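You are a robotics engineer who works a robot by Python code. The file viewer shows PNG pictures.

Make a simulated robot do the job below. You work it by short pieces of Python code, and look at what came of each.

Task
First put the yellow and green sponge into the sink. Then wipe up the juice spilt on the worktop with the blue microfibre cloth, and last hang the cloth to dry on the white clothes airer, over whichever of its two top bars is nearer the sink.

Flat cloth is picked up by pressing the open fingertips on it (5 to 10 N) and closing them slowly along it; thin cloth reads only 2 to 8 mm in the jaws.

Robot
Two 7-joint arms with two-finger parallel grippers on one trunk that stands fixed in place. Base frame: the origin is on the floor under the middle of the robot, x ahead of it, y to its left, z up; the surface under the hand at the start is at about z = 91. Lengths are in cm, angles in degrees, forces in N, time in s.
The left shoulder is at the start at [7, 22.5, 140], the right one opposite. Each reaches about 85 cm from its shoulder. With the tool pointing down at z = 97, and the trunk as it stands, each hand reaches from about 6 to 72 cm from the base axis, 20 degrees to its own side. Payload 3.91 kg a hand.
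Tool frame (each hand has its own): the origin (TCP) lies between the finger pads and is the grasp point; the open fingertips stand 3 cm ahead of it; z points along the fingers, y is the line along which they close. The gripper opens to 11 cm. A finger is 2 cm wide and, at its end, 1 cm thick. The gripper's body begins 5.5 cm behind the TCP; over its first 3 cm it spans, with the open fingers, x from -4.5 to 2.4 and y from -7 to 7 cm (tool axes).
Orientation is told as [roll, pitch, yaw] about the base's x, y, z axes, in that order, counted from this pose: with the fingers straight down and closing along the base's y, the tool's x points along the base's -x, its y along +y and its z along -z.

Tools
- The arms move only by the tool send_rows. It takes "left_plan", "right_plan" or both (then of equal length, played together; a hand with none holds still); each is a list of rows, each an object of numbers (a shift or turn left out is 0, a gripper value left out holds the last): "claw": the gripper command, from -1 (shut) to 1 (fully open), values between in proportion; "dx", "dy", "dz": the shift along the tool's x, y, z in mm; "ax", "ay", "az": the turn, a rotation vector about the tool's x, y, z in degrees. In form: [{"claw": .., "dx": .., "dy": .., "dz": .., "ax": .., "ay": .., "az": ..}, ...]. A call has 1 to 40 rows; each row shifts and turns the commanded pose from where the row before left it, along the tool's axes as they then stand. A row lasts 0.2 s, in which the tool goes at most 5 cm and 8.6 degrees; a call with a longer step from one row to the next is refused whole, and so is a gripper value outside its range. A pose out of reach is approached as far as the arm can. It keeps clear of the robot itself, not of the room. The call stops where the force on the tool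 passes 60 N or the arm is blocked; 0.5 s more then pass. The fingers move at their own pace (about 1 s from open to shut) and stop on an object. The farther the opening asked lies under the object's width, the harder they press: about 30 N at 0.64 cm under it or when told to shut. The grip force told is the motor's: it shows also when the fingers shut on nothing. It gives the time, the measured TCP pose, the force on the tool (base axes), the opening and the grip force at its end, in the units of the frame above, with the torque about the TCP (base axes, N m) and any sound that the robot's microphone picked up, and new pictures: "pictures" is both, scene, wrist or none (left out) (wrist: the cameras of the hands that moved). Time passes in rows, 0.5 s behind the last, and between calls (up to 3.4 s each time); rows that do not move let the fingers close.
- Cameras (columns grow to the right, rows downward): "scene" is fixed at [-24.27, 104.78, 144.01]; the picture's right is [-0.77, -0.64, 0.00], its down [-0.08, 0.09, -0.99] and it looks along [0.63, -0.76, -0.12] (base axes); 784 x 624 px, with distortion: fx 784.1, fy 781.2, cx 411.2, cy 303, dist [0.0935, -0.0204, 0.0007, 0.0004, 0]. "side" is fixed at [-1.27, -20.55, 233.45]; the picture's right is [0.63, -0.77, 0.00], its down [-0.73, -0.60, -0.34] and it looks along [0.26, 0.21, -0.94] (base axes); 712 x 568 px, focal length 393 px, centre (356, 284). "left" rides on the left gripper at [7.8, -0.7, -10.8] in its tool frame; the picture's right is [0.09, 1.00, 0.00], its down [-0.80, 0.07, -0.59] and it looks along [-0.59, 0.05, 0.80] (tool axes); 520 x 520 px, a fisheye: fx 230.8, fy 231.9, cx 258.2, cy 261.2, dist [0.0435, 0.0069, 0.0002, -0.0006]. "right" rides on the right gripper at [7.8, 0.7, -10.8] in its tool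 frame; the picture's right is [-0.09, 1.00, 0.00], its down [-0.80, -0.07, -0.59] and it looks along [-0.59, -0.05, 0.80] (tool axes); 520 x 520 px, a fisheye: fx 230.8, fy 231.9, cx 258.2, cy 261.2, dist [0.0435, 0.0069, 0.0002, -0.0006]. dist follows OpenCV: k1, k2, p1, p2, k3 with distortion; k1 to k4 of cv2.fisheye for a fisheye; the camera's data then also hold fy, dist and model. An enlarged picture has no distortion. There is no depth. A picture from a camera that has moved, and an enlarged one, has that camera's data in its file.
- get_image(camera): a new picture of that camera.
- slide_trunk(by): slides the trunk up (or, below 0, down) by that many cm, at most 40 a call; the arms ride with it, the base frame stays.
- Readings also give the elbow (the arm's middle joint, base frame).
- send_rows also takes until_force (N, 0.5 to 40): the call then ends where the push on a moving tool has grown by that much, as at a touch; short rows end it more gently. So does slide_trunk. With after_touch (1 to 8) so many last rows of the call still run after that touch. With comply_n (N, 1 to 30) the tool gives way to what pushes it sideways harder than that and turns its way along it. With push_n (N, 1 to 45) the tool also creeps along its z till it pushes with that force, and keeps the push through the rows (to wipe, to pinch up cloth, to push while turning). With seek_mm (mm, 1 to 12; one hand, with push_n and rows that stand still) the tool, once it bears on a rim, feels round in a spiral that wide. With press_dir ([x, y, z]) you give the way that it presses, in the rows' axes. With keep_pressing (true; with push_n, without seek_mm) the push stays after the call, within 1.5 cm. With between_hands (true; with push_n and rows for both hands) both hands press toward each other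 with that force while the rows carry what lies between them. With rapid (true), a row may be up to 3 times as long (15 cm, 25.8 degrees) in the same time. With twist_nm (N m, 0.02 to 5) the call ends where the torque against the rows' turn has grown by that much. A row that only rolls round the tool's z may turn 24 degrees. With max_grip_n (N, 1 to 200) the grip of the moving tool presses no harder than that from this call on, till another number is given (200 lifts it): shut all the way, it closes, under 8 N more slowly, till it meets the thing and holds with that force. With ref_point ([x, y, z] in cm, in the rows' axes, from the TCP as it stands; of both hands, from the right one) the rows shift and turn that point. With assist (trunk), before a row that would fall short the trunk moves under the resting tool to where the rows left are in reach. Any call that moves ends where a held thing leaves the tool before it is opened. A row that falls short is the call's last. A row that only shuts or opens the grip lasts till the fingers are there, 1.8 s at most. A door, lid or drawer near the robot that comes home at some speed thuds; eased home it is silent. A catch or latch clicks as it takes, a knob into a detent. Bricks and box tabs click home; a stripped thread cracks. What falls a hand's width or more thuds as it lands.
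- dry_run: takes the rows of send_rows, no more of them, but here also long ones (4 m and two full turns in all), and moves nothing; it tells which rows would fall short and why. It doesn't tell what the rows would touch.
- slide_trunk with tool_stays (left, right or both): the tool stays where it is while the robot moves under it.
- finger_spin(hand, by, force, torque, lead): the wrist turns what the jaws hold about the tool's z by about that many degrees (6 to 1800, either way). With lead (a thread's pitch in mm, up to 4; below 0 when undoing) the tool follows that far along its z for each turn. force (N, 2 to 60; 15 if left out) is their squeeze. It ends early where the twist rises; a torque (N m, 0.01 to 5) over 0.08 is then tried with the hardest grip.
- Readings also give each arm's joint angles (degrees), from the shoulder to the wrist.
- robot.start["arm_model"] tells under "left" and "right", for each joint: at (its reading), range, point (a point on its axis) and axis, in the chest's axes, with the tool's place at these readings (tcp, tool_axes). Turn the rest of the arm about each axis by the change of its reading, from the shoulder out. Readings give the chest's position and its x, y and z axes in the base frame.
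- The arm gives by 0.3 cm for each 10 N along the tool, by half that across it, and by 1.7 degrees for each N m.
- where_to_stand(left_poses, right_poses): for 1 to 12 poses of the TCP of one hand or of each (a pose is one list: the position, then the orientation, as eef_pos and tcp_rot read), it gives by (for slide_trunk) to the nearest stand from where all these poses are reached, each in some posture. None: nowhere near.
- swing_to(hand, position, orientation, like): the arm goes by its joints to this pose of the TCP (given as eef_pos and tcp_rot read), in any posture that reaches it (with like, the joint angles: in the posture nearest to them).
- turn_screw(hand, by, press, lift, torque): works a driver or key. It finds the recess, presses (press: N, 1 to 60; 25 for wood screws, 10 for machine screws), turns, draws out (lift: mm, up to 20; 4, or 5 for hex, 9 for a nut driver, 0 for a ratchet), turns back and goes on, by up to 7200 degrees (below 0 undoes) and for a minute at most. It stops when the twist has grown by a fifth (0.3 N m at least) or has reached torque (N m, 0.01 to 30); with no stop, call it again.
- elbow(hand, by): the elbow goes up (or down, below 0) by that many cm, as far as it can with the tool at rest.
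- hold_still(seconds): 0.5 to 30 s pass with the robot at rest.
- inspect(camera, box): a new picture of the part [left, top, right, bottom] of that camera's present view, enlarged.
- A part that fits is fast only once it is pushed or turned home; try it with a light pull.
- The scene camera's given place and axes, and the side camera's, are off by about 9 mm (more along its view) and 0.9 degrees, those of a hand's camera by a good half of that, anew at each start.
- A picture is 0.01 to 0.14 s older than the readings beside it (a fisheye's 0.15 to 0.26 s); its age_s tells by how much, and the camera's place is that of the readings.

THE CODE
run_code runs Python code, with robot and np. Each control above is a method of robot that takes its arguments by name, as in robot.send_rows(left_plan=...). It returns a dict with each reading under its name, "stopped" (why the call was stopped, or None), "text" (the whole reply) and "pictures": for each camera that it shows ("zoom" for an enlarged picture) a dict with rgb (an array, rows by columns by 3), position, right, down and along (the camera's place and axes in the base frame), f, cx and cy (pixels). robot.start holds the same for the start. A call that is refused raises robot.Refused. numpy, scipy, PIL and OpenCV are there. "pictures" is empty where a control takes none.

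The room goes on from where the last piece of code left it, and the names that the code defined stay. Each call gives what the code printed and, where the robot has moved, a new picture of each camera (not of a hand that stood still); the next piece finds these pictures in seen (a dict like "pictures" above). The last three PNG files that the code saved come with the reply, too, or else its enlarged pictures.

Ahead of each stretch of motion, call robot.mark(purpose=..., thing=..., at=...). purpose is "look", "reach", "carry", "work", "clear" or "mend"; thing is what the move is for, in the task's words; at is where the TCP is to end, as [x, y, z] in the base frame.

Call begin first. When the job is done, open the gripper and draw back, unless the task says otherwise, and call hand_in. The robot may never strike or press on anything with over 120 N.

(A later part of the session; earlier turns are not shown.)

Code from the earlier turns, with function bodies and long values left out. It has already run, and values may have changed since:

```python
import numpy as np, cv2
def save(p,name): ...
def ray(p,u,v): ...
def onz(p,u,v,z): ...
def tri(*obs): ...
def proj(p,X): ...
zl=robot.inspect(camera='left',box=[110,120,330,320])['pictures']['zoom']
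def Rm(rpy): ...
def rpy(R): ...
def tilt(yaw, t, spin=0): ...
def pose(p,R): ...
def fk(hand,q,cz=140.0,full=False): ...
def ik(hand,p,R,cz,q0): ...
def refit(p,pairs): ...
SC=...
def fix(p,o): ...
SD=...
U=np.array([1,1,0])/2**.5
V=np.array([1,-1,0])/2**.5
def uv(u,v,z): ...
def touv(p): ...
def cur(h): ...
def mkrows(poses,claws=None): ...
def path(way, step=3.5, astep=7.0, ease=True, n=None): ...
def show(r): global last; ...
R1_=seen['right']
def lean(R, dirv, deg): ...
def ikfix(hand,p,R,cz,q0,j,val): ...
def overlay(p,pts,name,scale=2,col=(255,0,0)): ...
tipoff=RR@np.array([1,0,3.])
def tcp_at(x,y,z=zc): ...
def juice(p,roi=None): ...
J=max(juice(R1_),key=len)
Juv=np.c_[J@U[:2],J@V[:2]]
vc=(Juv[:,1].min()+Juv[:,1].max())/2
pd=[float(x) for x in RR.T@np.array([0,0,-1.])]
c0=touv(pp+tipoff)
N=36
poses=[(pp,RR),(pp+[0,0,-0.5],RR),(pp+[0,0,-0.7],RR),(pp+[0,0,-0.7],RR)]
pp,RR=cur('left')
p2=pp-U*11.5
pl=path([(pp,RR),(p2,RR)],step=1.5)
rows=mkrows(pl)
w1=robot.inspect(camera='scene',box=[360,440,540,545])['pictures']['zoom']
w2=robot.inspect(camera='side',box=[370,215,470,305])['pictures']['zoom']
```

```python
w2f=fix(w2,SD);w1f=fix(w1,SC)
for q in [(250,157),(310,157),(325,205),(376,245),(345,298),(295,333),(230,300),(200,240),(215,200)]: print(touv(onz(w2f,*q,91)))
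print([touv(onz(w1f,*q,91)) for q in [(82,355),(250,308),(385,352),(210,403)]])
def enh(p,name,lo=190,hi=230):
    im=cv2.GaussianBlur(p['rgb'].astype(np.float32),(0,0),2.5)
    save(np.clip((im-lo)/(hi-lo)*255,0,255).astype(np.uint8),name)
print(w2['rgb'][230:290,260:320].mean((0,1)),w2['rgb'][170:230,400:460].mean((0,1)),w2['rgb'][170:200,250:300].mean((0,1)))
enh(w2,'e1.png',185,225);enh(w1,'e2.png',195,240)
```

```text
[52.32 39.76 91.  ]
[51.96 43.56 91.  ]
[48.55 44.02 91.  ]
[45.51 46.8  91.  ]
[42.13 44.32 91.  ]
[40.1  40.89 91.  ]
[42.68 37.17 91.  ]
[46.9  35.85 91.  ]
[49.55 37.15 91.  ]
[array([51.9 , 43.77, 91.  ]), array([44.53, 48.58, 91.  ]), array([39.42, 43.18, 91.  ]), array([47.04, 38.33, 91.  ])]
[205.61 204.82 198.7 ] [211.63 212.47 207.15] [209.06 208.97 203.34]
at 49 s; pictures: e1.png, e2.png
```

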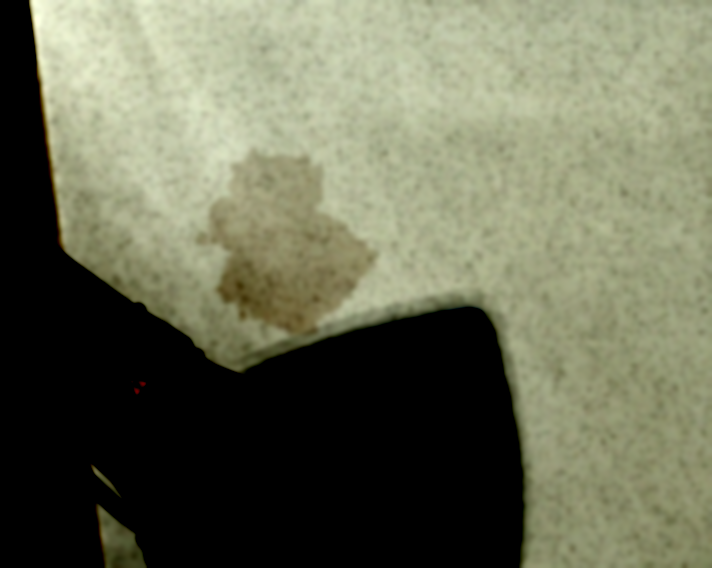

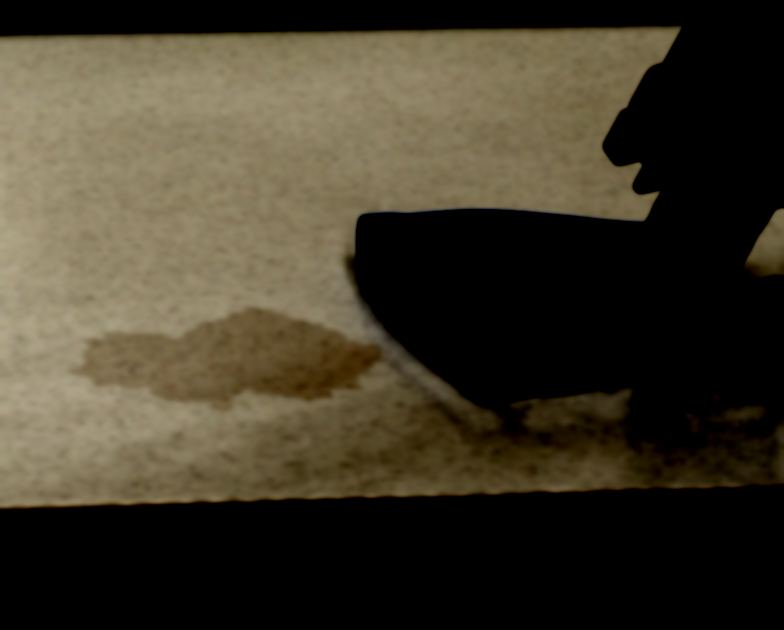

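```python
pp,RR=cur('left');RR=tilt(-15,32.2);c0=touv(pp+tipoff);print(c0)
def tp(u_,v_,z): X=uv(u_,v_,0);return tcp_at(X[0],X[1],z)
pl=path([cur('left'),(tp(38.5,41.5,pp[2]),RR)],step=1.8,ease=False)
robot.mark(purpose='work',thing='juice spilt on the worktop',at=list(map(float,tp(55,41.5,pp[2]))))
N=34;poses=list(pl)
for i in range(1,N+1):
    s=i/N;poses.append((tp(38.5+(54-38.5)*s,41.5+5.0*np.sin(2*np.pi*3*s),pp[2]),RR))
rows=mkrows(poses);print(len(rows));rows=rows[:40];print(robot.dry_run(left_plan=rows)['text'])
r=show(robot.send_rows(left_plan=rows,push_n=8,press_dir=pd))
w1=robot.inspect(camera='scene',box=[290,430,490,545])['pictures']['zoom']
w2=robot.inspect(camera='side',box=[370,205,470,295])['pictures']['zoom']
```

```text
[27.49 41.68 92.13]
41
every row is in reach
time: 57.3
left_eef_pos: [64.51, 10.48, 95.2]
left_tcp_rot: [-0.3, -32.2, -15.1]
left_ft_force: [-3.2, 1.3, 8.5]
left_moment: [0.04, -0.02, -0.01]
left_grip_width: 1.35
left_gripper_force: 26.0
left_joint angles: [89.6, 32.9, -93.0, 84.7, -59.7, -18.4, 122.1]
left_elbow: [33.35, 37.07, 119.74]
right_eef_pos: [45.82, -34.53, 102.94]
right_tcp_rot: [-11.3, -10.3, 46.5]
right_ft_force: [-0.2, 0.2, -0.2]
right_moment: [0.01, 0.01, -0.01]
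right_grip_width: 9.04
right_gripper_force: 0.0
right_joint angles: [-15.2, 125.2, 14.2, 119.7, -57.4, 15.5, 92.8]
right_elbow: [13.78, -46.77, 136.57]
left joints allow a turn about the tool's z of: [320.0, -220.0]
trunk travel left (down, up): [-69.5, 24.5]
chest position: [0.39, -0.14, 119.92]
chest axes: [[1.0, 0.0007, -0.0026], [-0.0006, 1.0, 0.001], [0.0026, -0.001, 1.0]]
at 57 s; pictures: scene, left, side, 157_zoom.png, 158_zoom.png
```

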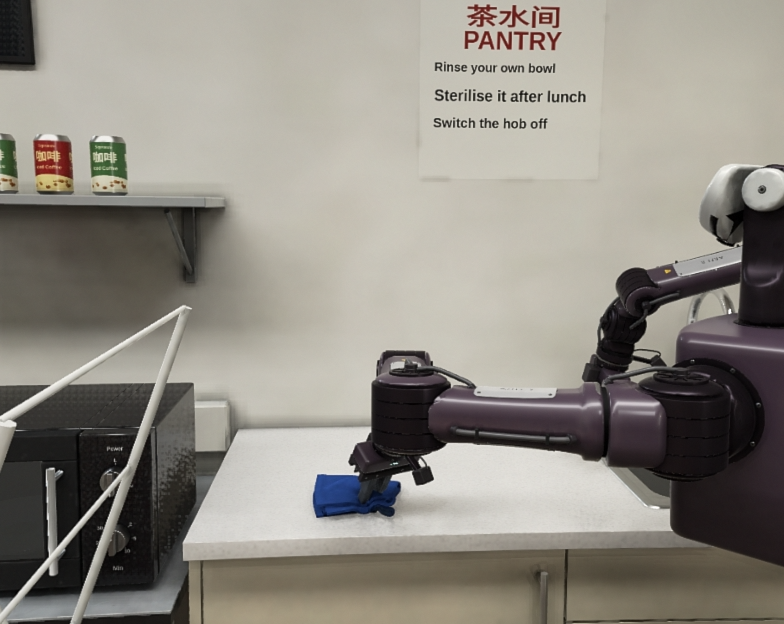

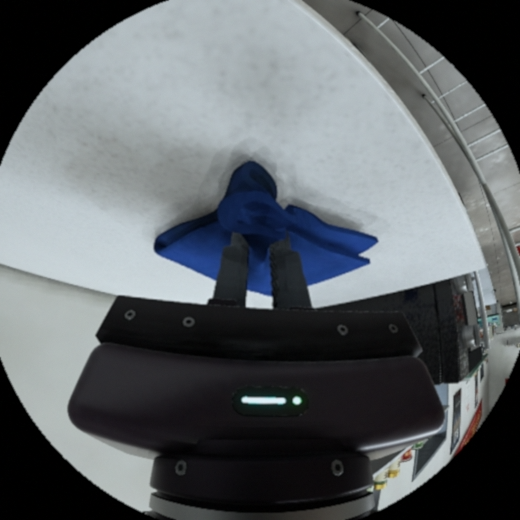

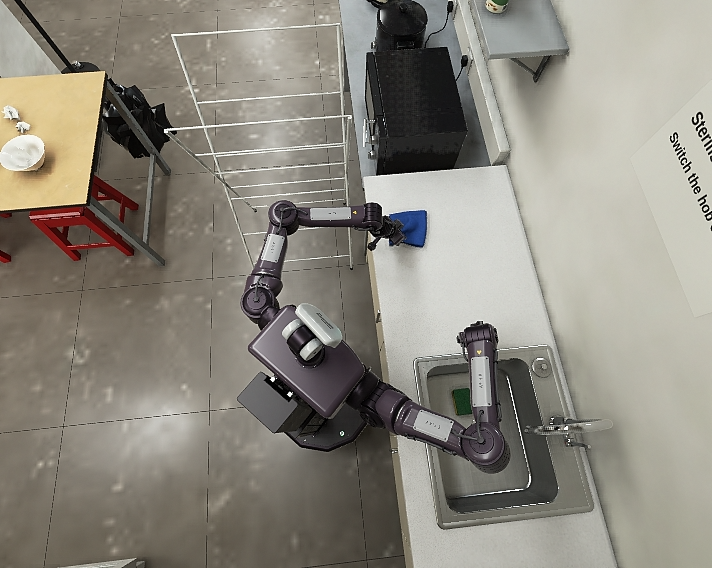

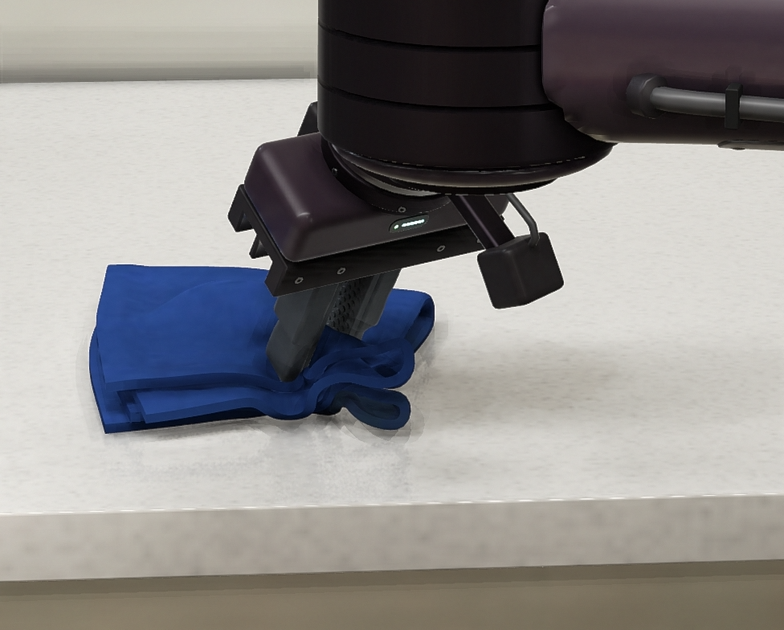

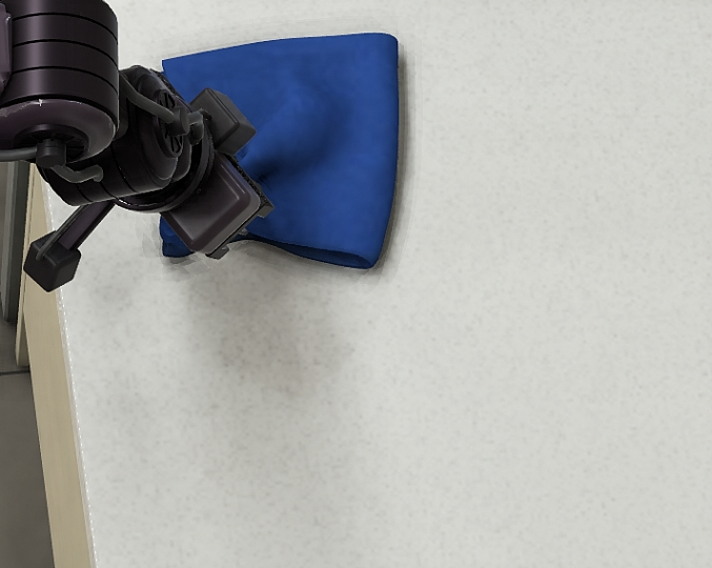

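```python
def chroma(p,name,sig=3,lo=-3,hi=6):
    im=cv2.GaussianBlur(p['rgb'].astype(np.float32),(0,0),sig)
    c_=(im[...,0]-im[...,1])/(im.sum(2)/3+1)*210
    save(np.clip((c_-lo)/(hi-lo)*255,0,255).astype(np.uint8),name);return c_
c1=chroma(w2,'e1.png');c2=chroma(w2f,'e2.png');enh(w2,'e3.png',160,220)
print(c1[340:380,260:320].mean(),c1[340:380,450:520].mean(),c2[230:290,260:320].mean(),c2[170:230,400:460].mean())
```

```text
2.505484 -0.9255823 0.8166516 -0.82443726
at 57 s; pictures: e1.png, e2.png, e3.png
```

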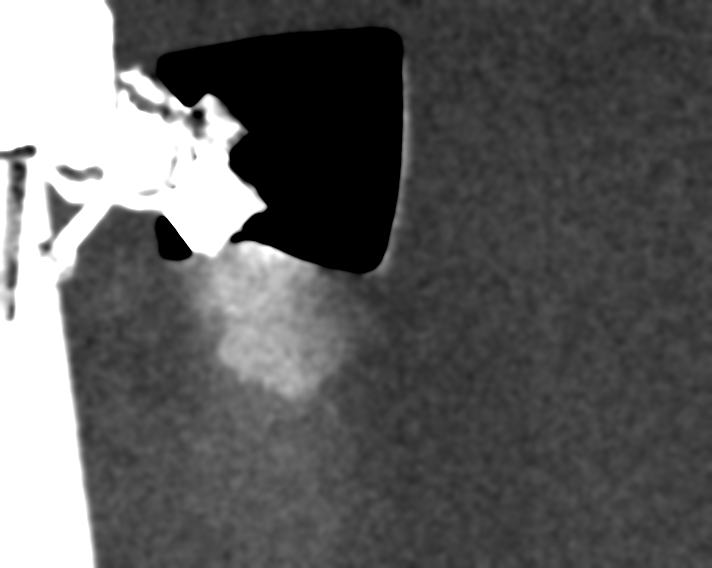

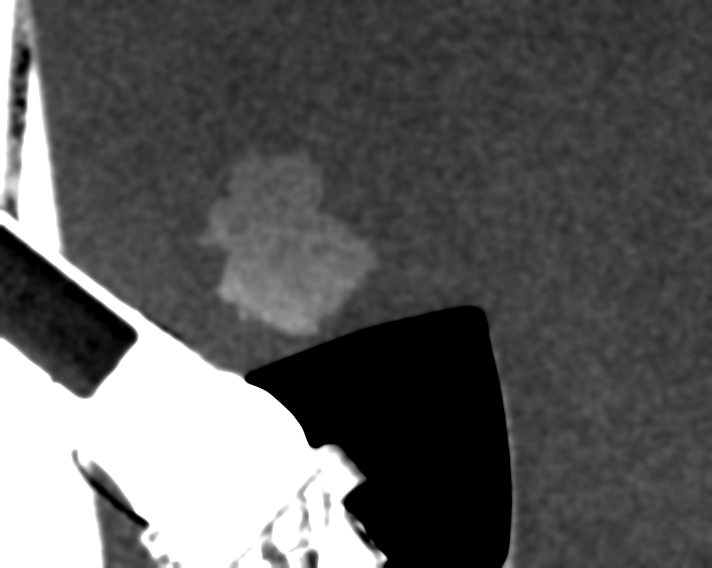

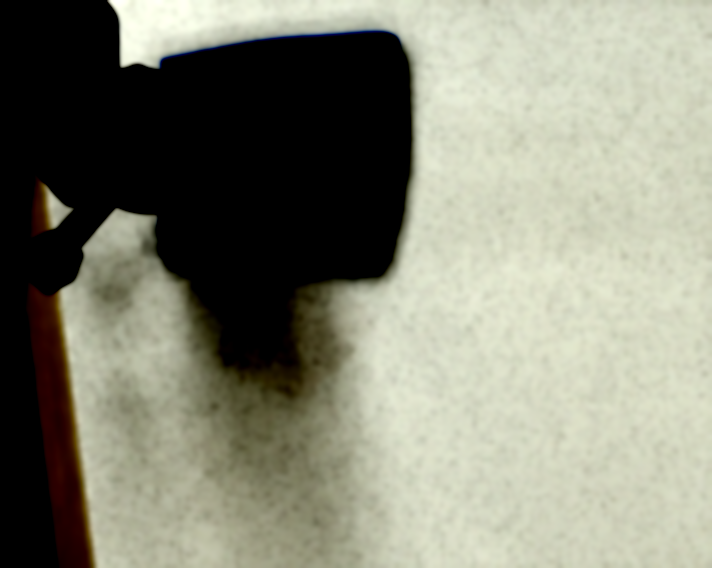

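```python
def avgzoom(cam,box,n=4):
    ps_=[robot.inspect(camera=cam,box=box)['pictures']['zoom'] for _ in range(n)]
    p=dict(ps_[0]);p['rgb']=np.mean([x['rgb'].astype(np.float32) for x in ps_],0);return p
A1=avgzoom('side',[370,205,470,295],3)
r=robot.hold_still(seconds=4);print(r['time'],r['left_grip_width'],r.get('left_mean force'))
A2=avgzoom('side',[370,205,470,295],3)
for A in (A1,A2):
    im=A['rgb'];print(im[365:385,270:310].mean((0,1)),im[405:425,270:310].mean((0,1)),im[340:380,450:520].mean((0,1)))
chroma(A1,'e1.png');chroma(A2,'e2.png')
D=cv2.GaussianBlur(A2['rgb']-A1['rgb'],(0,0),4);save(np.clip(128+D*25,0,255).astype(np.uint8),'e3.png')
```

```text
61.3 1.35 [-3.31, 2.54, 9.33]
[168.75 166.57 158.09] [182.37 181.95 174.52] [211.2  212.11 206.86]
[170.56 169.26 161.04] [182.75 182.32 174.94] [211.18 212.11 206.83]
at 61 s; pictures: scene, side, e1.png, e2.png, e3.png
```

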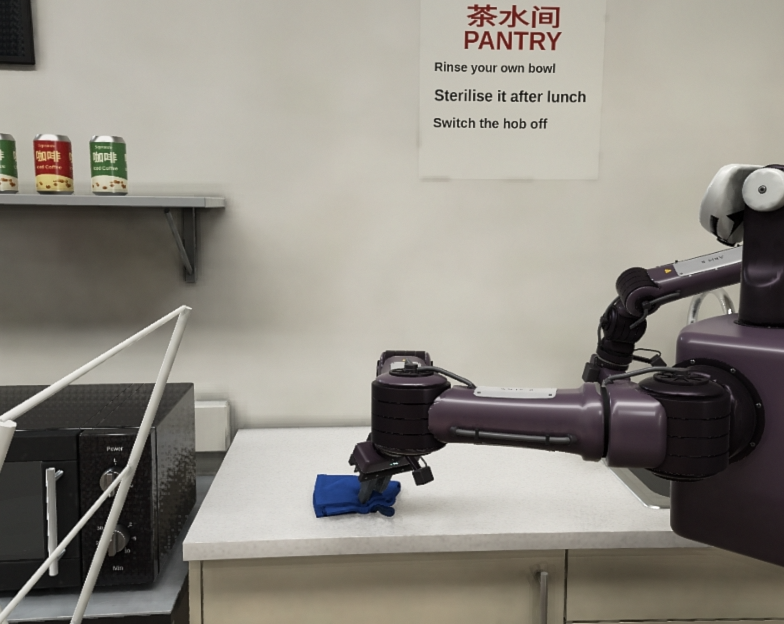

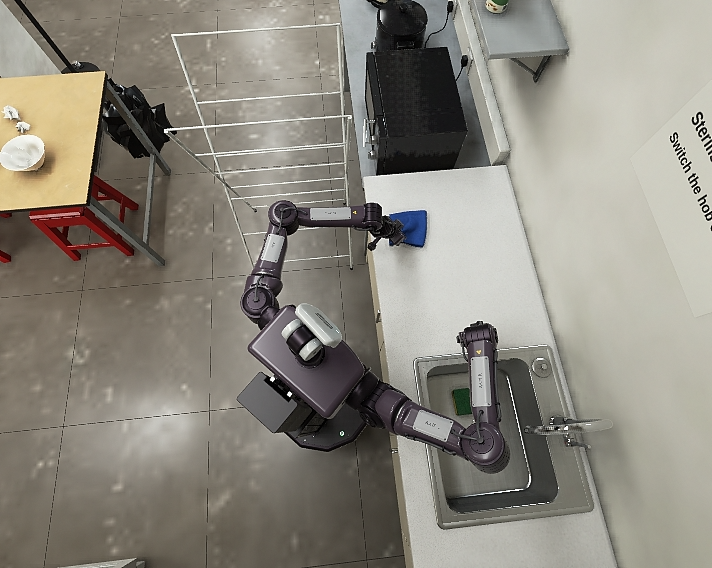

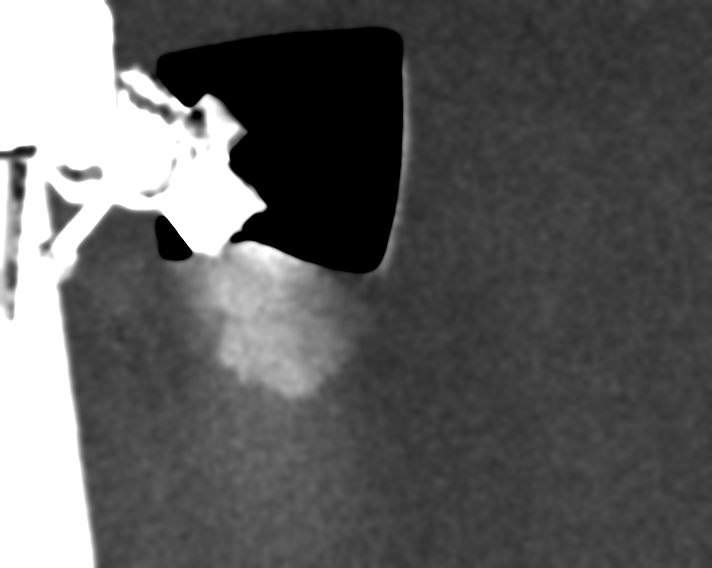

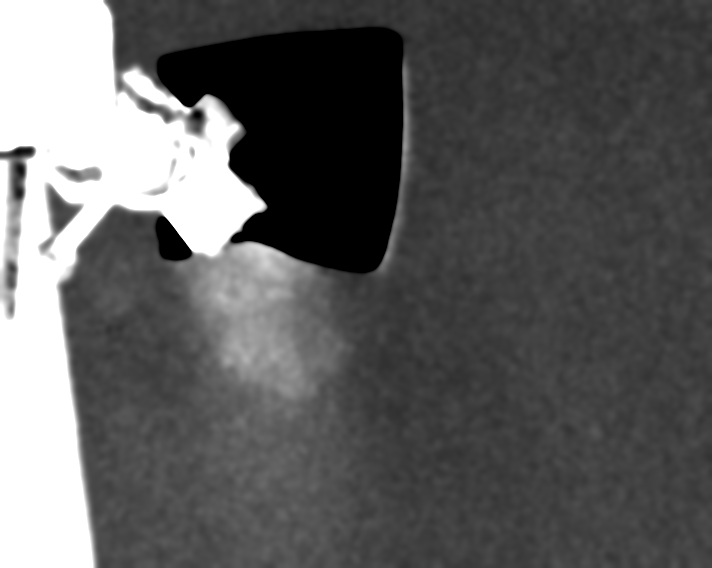

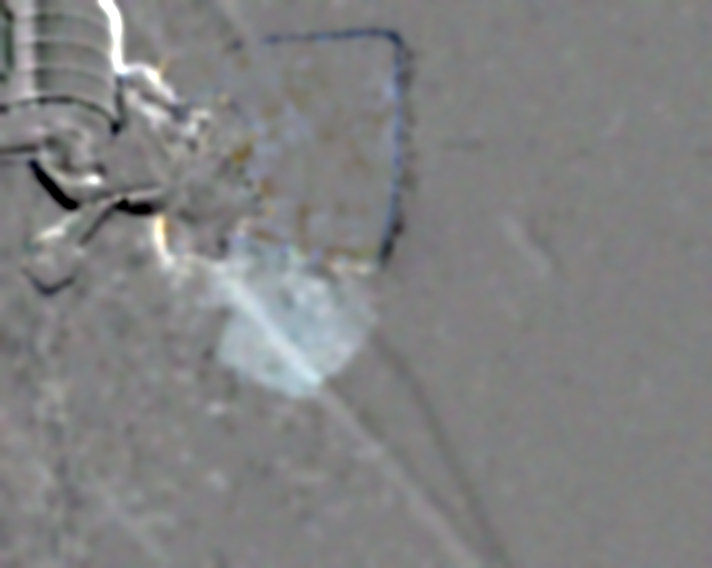

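```python
pp,RR=cur('left')
robot.mark(purpose='reach',thing='blue microfibre cloth',at=[60.5,11.5,96.5])
poses=[(pp,RR),(pp+[0,0,0.25],RR),(pp+[0,0,0.3],RR),(pp+[0,0,0.35],RR),(pp+[0,0,0.5],RR),(pp+[0,0,1.0],RR),(pp+[-.3,.1,2.2],RR),(pp+[-1.2,.3,3.4],RR),(pp+[-2.2,.6,4.0],RR)]
r=show(robot.send_rows(left_plan=mkrows(poses,[None,-0.5,-0.25,0,0.1,0.1,0.1,0.1,0.1])))
k1=robot.inspect(camera='scene',box=[295,440,425,540])['pictures']['zoom']
k2=robot.inspect(camera='left',box=[140,90,390,330])['pictures']['zoom']
k3=robot.inspect(camera='side',box=[370,200,440,260])['pictures']['zoom']
```

```text
time: 63.7
left_eef_pos: [62.66, 11.22, 98.63]
left_tcp_rot: [-0.2, -31.8, -15.2]
left_ft_force: [0.4, 0.3, 0.6]
left_moment: [-0.02, 0.0, 0.0]
left_grip_width: 6.0
left_gripper_force: 0.1
left_joint angles: [92.4, 36.0, -89.9, 91.0, -66.0, -17.9, 126.0]
left_elbow: [32.38, 38.58, 120.94]
right_eef_pos: [45.75, -34.56, 103.11]
right_tcp_rot: [-11.2, -10.2, 46.4]
right_ft_force: [-0.1, -0.6, -0.3]
right_moment: [0.01, 0.0, 0.03]
right_grip_width: 9.04
right_gripper_force: 0.1
right_joint angles: [-15.0, 125.2, 14.3, 119.8, -57.5, 15.6, 92.8]
right_elbow: [13.66, -46.73, 136.37]
left joints allow a turn about the tool's z of: [320.0, -50.0]
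trunk travel left (down, up): [-69.4, 24.6]
chest position: [0.44, -0.14, 119.95]
chest axes: [[1.0, 0.0, -0.0038], [0.0, 1.0, 0.0007], [0.0038, -0.0007, 1.0]]
at 64 s; pictures: scene, left, side, 169_zoom.png, 170_zoom.png, 171_zoom.png
```

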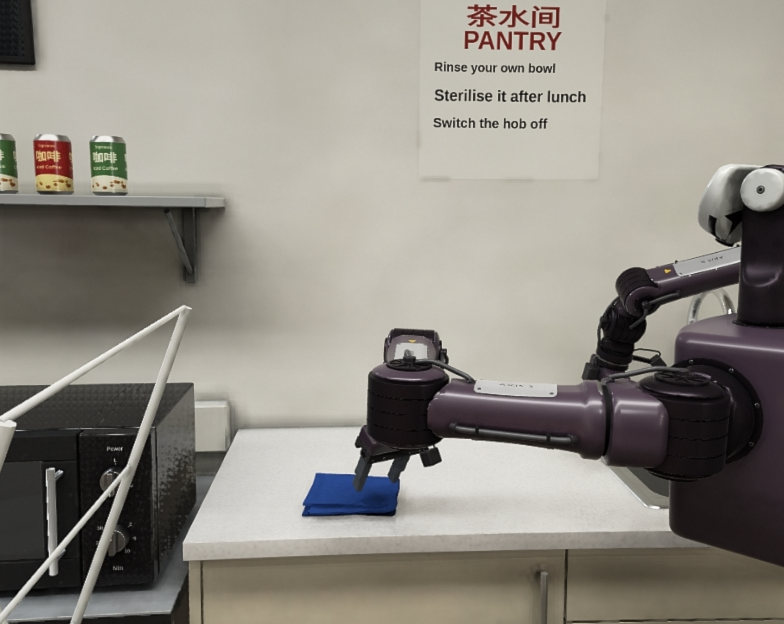

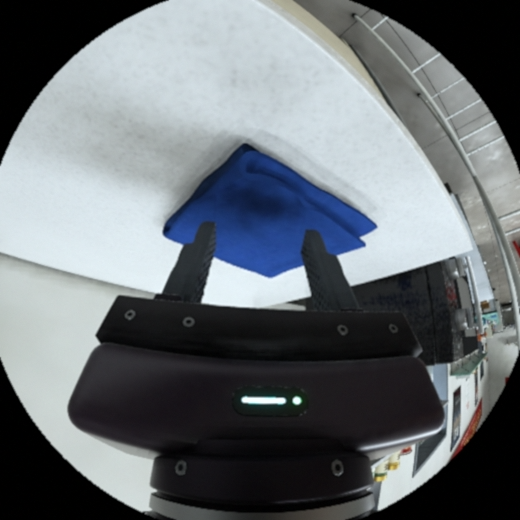

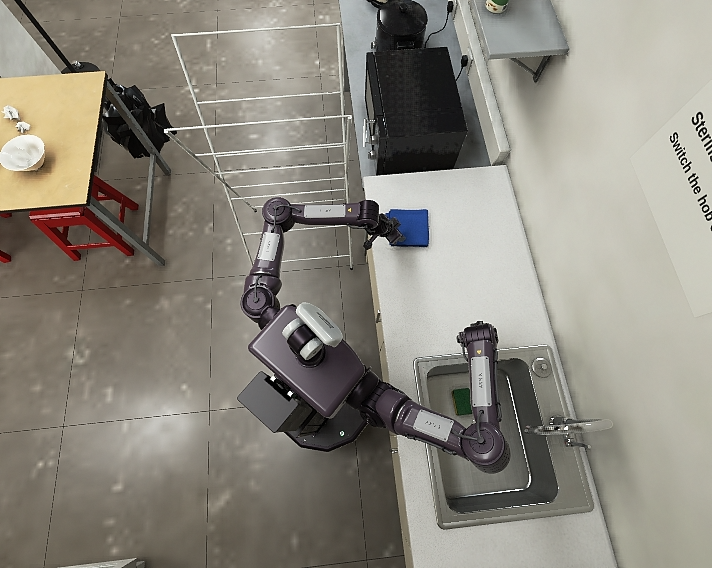

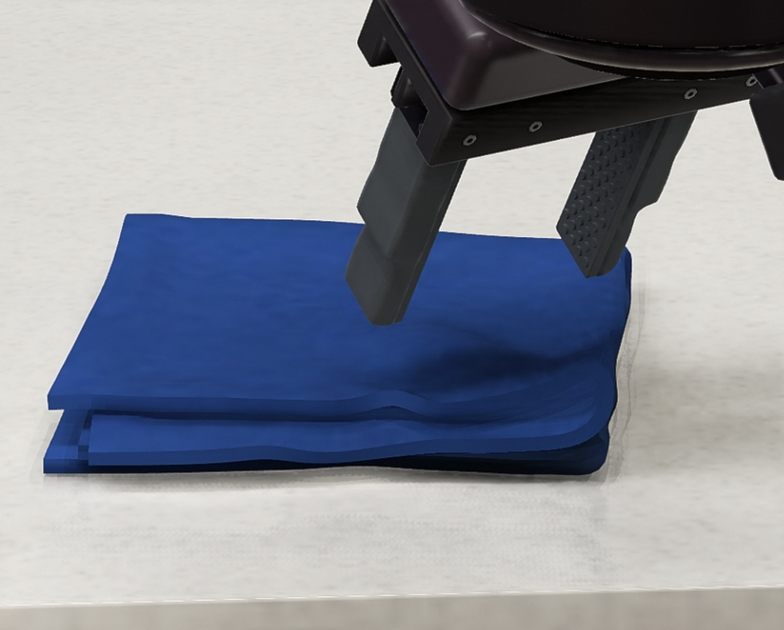

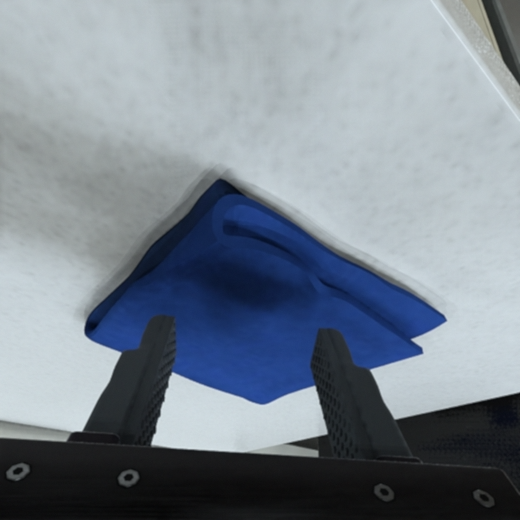

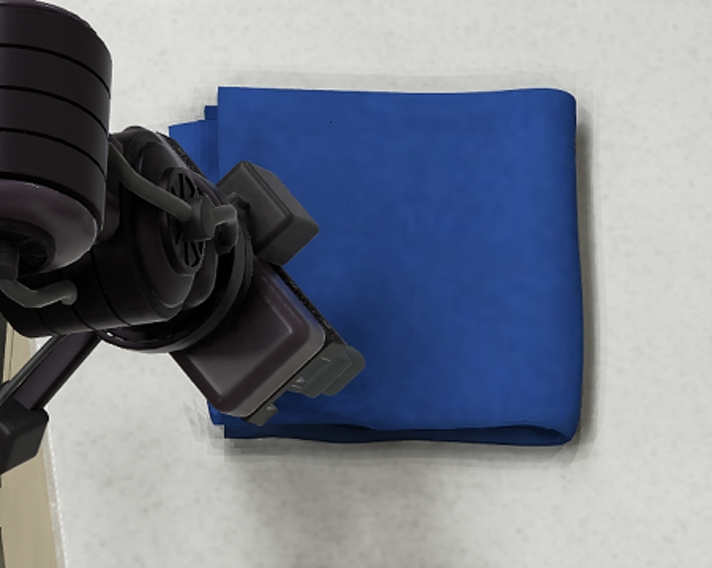

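```python
k1f=fix(k1,SC);k3f=fix(k3,SD)
pp,RR=cur('left')
for s in(1,-1):
  for xx in (1,-1):
    for yy in (3,4):
      X=pp+RR@np.array([xx,s*yy,3.]);print(s,xx,yy,X,proj(k1f,X).round(),proj(k2,X).round(),proj(k3f,X).round())
k4=robot.inspect(camera='scene',box=[345,480,410,530])['pictures']['zoom'];k4f=fix(k4,SC)
k5=robot.inspect(camera='left',box=[205,125,325,225])['pictures']['zoom']
for p_,n_ in ((k4,'e1.png'),(k5,'e2.png')):
    save(np.clip((p_['rgb']/255.)**0.55*255*1.15,0,255).astype(np.uint8),n_)
```

```text
1 1 3 [64.15 13.91 95.54] [398. 342.] [316. 321.] [241. 275.]
1 1 4 [64.42 14.88 95.54] [367. 350.] [339. 323.] [226. 258.]
1 -1 3 [65.79 13.47 96.6 ] [367. 288.] [307. 360.] [276. 242.]
1 -1 4 [66.06 14.43 96.6 ] [336. 295.] [328. 361.] [262. 224.]
-1 1 3 [62.57  8.12 95.56] [579. 299.] [176. 309.] [329. 382.]
-1 1 4 [62.31  7.16 95.57] [608. 292.] [152. 307.] [344. 400.]
-1 -1 3 [64.21  7.68 96.62] [547. 246.] [177. 350.] [365. 349.]
-1 -1 4 [63.95  6.71 96.62] [576. 239.] [154. 348.] [380. 367.]
at 64 s; pictures: e1.png, e2.png
```

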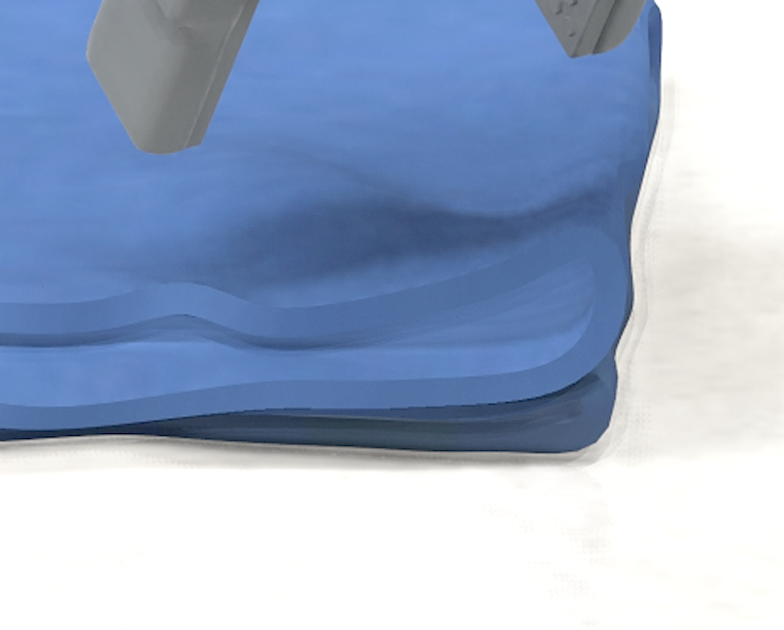

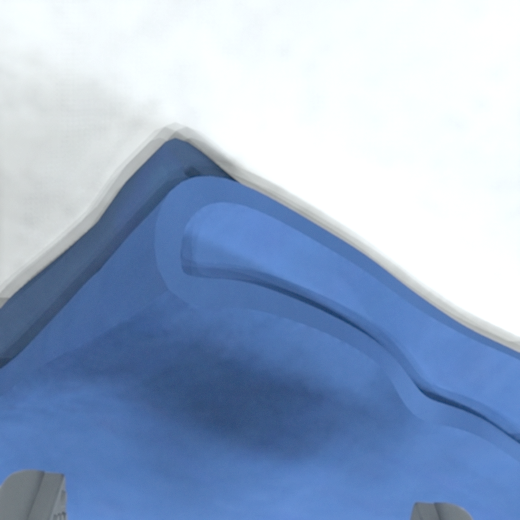

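```python
def off(p,dx,dy): q=dict(p);q['cx']=p['cx']+dx;q['cy']=p['cy']+dy;return q
k1c=off(k1f,8,-22);s_=k4f['f']/k1f['f'];k4c=off(k4f,8*s_,-22*s_);k2c=off(k2,0,7);s_=k5['f']/k2['f'];k5c=off(k5,0,7*s_)
print('loop top',tri((k4c,590,243),(k5c,180,288)))
print('bump',tri((k4c,185,300),(k5c,408,398)))
print('bottom corner',tri((k4c,597,447),(k5c,176,138)))
print('loop low',tri((k4c,575,372),(k5c,215,188)))
print('free top',tri((k1c,50,401),(k2c,421,349)),'free 3',tri((k1c,90,457),(k2c,445,317)))
print('far',tri((k1c,127,215),(k2c,264,403)),'centre',tri((k1c,629,255),(k2c,87,330)))
```

```text
loop top (array([59.95, 10.69, 94.24]), [0.02, 0.02])
bump (array([64.52, 13.97, 93.14]), [0.07, 0.07])
bottom corner (array([60.  , 10.42, 91.15]), [0.04, 0.04])
loop low (array([59.8 , 11.16, 92.55]), [0.0, 0.0])
free top (array([71.8 , 20.23, 93.02]), [0.11, 0.11]) free 3 (array([69.36, 20.97, 92.31]), [0.08, 0.08])
far (array([80.46,  9.33, 93.37]), [0.16, 0.16]) centre (array([68.58, -0.65, 92.24]), [0.11, 0.11])
at 64 s; pictures: none, as the robot has not moved
```

```python
Rg=tilt(-10,12);pg=np.array([61.6,10.7,95.65])
pl=path([cur('left'),(pg+[0,0,1.5],Rg),(pg,Rg)],step=1.0,astep=6)
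rows=mkrows(pl,[None]+[0.28]*(len(pl)-1));tx=robot.dry_run(left_plan=rows)['text'];print(tx);assert 'every' in tx
robot.mark(purpose='reach',thing='blue microfibre cloth',at=list(map(float,pg)))
r=show(robot.send_rows(left_plan=rows))
k1=robot.inspect(camera='scene',box=[335,455,435,535])['pictures']['zoom']
k2=robot.inspect(camera='left',box=[160,130,360,320])['pictures']['zoom']
```

```text
every row is in reach
time: 65.5
left_eef_pos: [61.36, 10.4, 95.67]
left_tcp_rot: [-0.1, -12.1, -10.0]
left_ft_force: [0.2, -0.5, 0.5]
left_moment: [0.03, -0.02, 0.01]
left_grip_width: 7.03
left_gripper_force: 0.0
left_joint angles: [100.7, 21.4, -103.9, 73.2, -74.0, 4.3, 132.6]
left_elbow: [34.93, 31.72, 124.38]
right_eef_pos: [45.9, -34.61, 102.82]
right_tcp_rot: [-11.2, -10.2, 46.4]
right_ft_force: [0.0, 0.9, 0.5]
right_moment: [-0.01, 0.01, 0.0]
right_grip_width: 9.04
right_gripper_force: 0.0
right_joint angles: [-14.6, 125.2, 14.2, 119.8, -57.8, 15.9, 92.8]
right_elbow: [13.15, -46.81, 136.27]
left joints allow a turn about the tool's z of: [330.0, -40.0]
trunk travel left (down, up): [-69.4, 24.6]
chest position: [0.52, -0.11, 119.65]
chest axes: [[1.0, 0.0, -0.0043], [0.0, 1.0, 0.0013], [0.0043, -0.0013, 1.0]]
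at 65 s; pictures: scene, left, side, 177_zoom.png, 178_zoom.png
```

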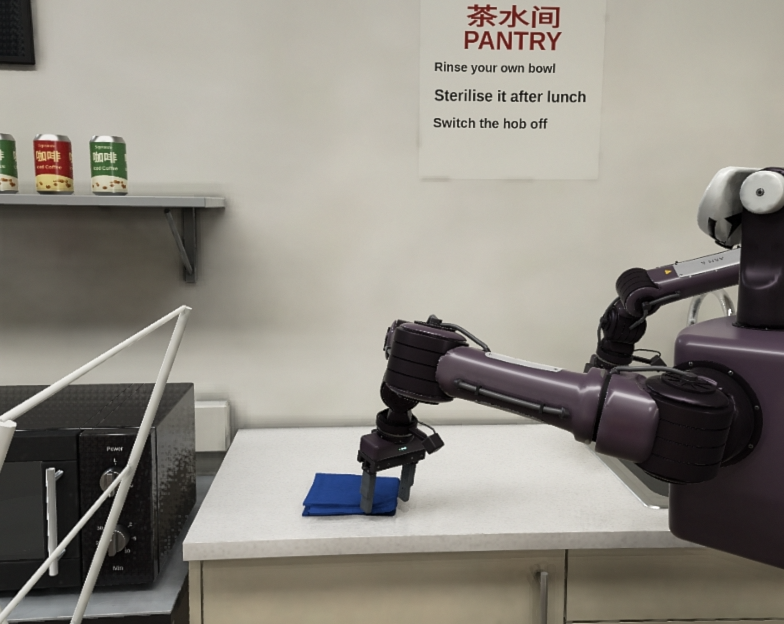

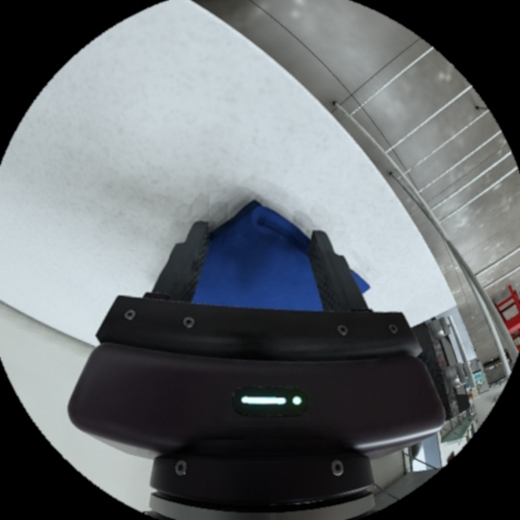

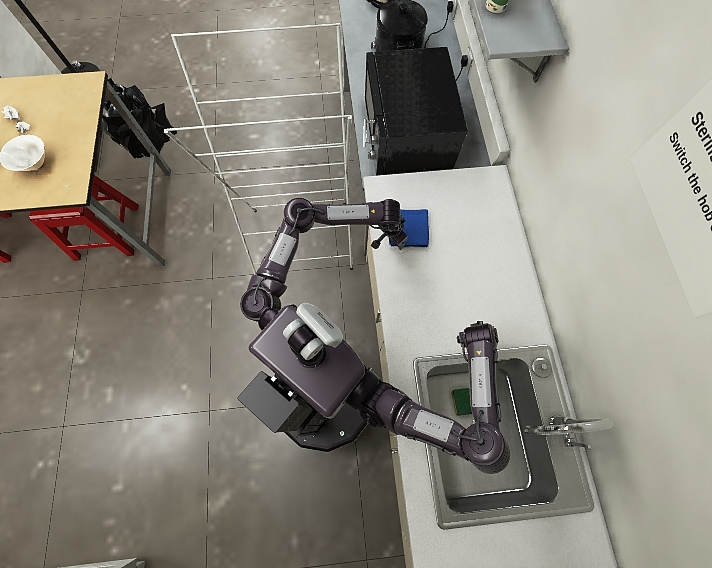

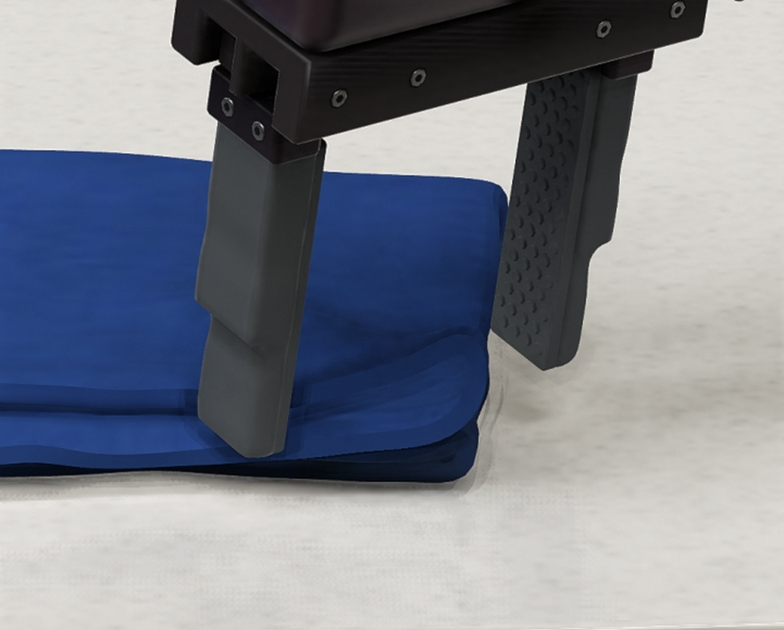

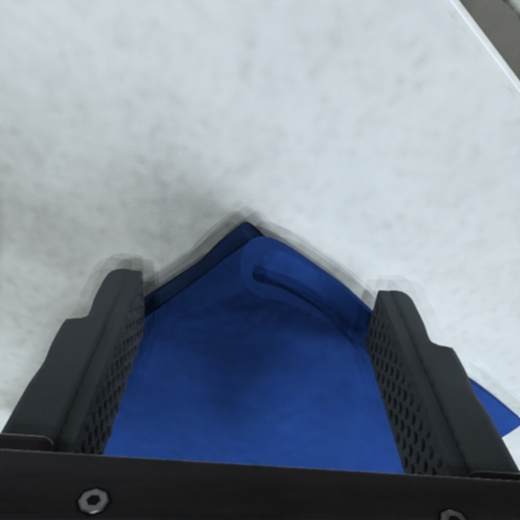

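```python
pp,RR=cur('left')
cl=[None]+list(np.linspace(0.2,-1,9))+[-1,-1]
poses=[(pp,RR),(pp+[.3,.1,-.08],RR)]+[(pp+[.6,.2,-.15],RR)]*10
r=show(robot.send_rows(left_plan=mkrows(poses,cl)))
k1=robot.inspect(camera='scene',box=[335,455,435,535])['pictures']['zoom']
k2=robot.inspect(camera='left',box=[160,130,360,320])['pictures']['zoom']
```

```text
time: 75.0
left_eef_pos: [62.07, 10.63, 95.52]
left_tcp_rot: [-0.3, -11.9, -9.9]
left_ft_force: [0.0, -0.3, 0.7]
left_mean force: [0.09, -0.04, 0.3]
left_moment: [0.0, -0.02, 0.0]
left_grip_width: 0.83
left_gripper_force: 12.4
left_joint angles: [100.6, 20.5, -105.2, 70.8, -73.0, 5.3, 131.4]
left_elbow: [35.24, 31.24, 124.67]
right_eef_pos: [45.89, -34.57, 102.79]
right_tcp_rot: [-11.2, -10.2, 46.4]
right_ft_force: [1.0, -0.3, 0.0]
right_mean force: [0.01, 0.06, -0.04]
right_moment: [0.01, 0.0, 0.01]
right_grip_width: 9.04
right_gripper_force: 0.0
right_joint angles: [-15.2, 125.0, 14.1, 119.9, -57.3, 15.3, 92.8]
right_elbow: [13.37, -46.76, 136.37]
left joints allow a turn about the tool's z of: [320.0, -40.0]
trunk travel left (down, up): [-69.4, 24.6]
chest position: [0.59, -0.2, 120.1]
chest axes: [[1.0, 0.0, -0.0042], [0.0, 1.0, 0.0011], [0.0042, -0.0011, 1.0]]
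at 75 s; pictures: scene, left, side, 181_zoom.png, 182_zoom.png
```

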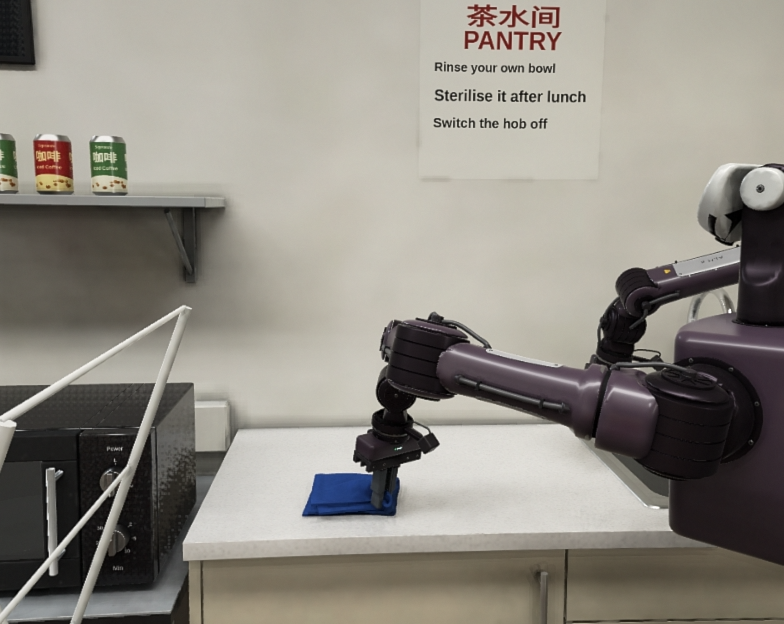

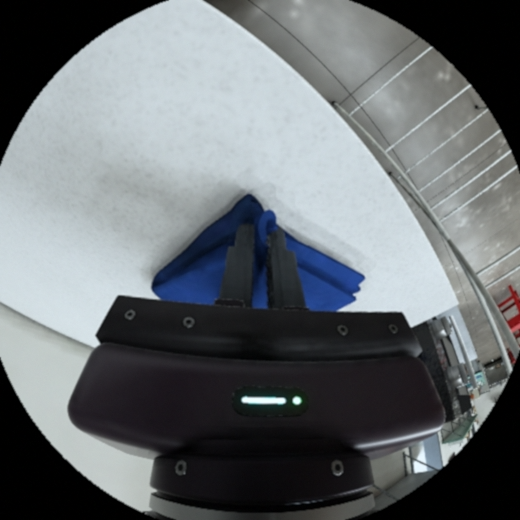

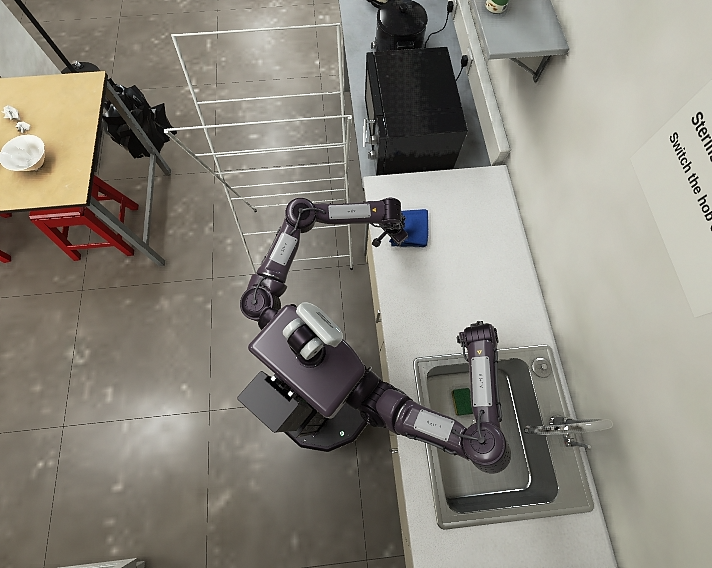

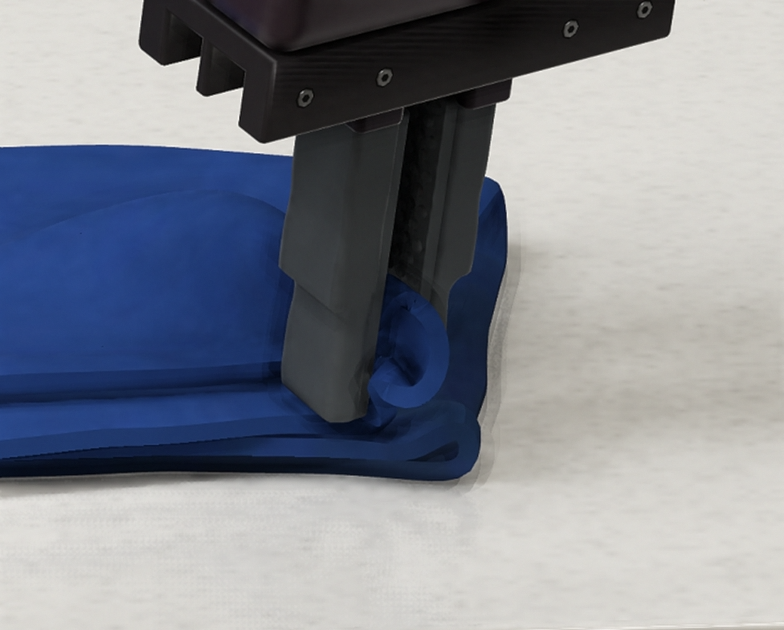

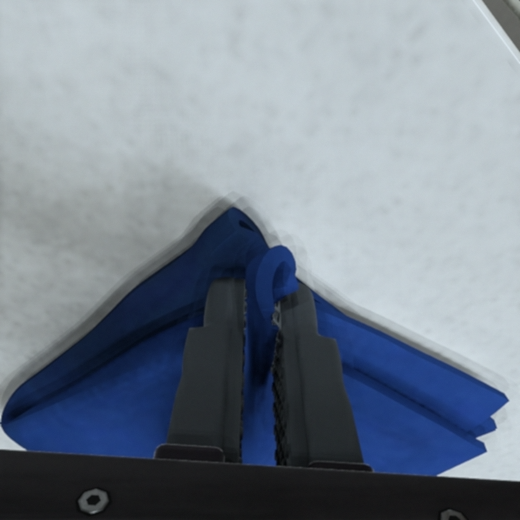

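```python
pp,RR=cur('left')
p1=np.array([65.5,6.5,112.]);R1=tilt(-5,30)
robot.mark(purpose='carry',thing='blue microfibre cloth',at=[65.5,6.5,136.0])
pl=path([(pp,RR),(pp+[.7,-.7,4],tilt(-10,15)),(p1,R1)],step=2.2)
rows=mkrows(pl,[None]+[-1]*(len(pl)-1));tx=robot.dry_run(left_plan=rows)['text'];print(tx);assert 'every' in tx
r=show(robot.send_rows(left_plan=rows))
if r['stopped'] is None and r['left_grip_width']>0.3:
    r=show(robot.slide_trunk(by=24))
k1=robot.inspect(camera='scene',box=[240,200,500,520])['pictures']['zoom']
```

```text
every row is in reach
time: 77.4
left_eef_pos: [65.42, 6.3, 112.06]
left_tcp_rot: [0.3, -30.0, -5.5]
left_ft_force: [0.1, -0.6, -0.6]
left_moment: [-0.01, 0.02, -0.03]
left_grip_width: 0.8
left_gripper_force: 11.8
left_joint angles: [116.5, 17.2, -102.5, 73.2, -73.9, 2.0, 141.7]
left_elbow: [33.38, 29.32, 132.1]
right_eef_pos: [45.89, -34.59, 102.79]
right_tcp_rot: [-11.2, -10.2, 46.4]
right_ft_force: [0.0, 0.2, -0.5]
right_moment: [-0.03, -0.04, -0.02]
right_grip_width: 9.04
right_gripper_force: 0.1
right_joint angles: [-14.9, 125.2, 14.2, 119.9, -57.6, 15.6, 92.8]
right_elbow: [13.52, -46.76, 136.59]
left joints allow a turn about the tool's z of: [340.0, -30.0]
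trunk travel left (down, up): [-69.4, 24.6]
chest position: [0.57, -0.16, 119.74]
chest axes: [[1.0, 0.0, -0.0041], [0.0, 1.0, 0.0014], [0.0041, -0.0014, 1.0]]
time: 81.0
left_eef_pos: [65.42, 6.43, 135.86]
left_tcp_rot: [0.2, -30.0, -5.5]
left_ft_force: [0.3, 0.5, -0.6]
left_moment: [-0.04, 0.05, -0.02]
left_grip_width: 0.8
left_gripper_force: 12.6
left_joint angles: [116.8, 17.5, -103.1, 74.0, -73.3, 2.2, 142.3]
left_elbow: [33.34, 29.35, 156.48]
right_eef_pos: [45.87, -34.57, 126.92]
right_tcp_rot: [-11.1, -10.2, 46.4]
right_ft_force: [-0.2, 0.4, 0.4]
right_moment: [0.0, 0.02, 0.06]
right_grip_width: 9.04
right_gripper_force: 0.0
right_joint angles: [-15.0, 124.9, 14.3, 120.1, -57.7, 15.3, 92.8]
right_elbow: [13.33, -46.82, 160.42]
trunk travel left (down, up): [-93.4, 0.6]
chest position: [0.53, -0.1, 143.89]
chest axes: [[1.0, 0.0, -0.0044], [0.0, 1.0, 0.0014], [0.0044, -0.0014, 1.0]]
at 81 s; pictures: scene, right, left, side, 187_zoom.png
```

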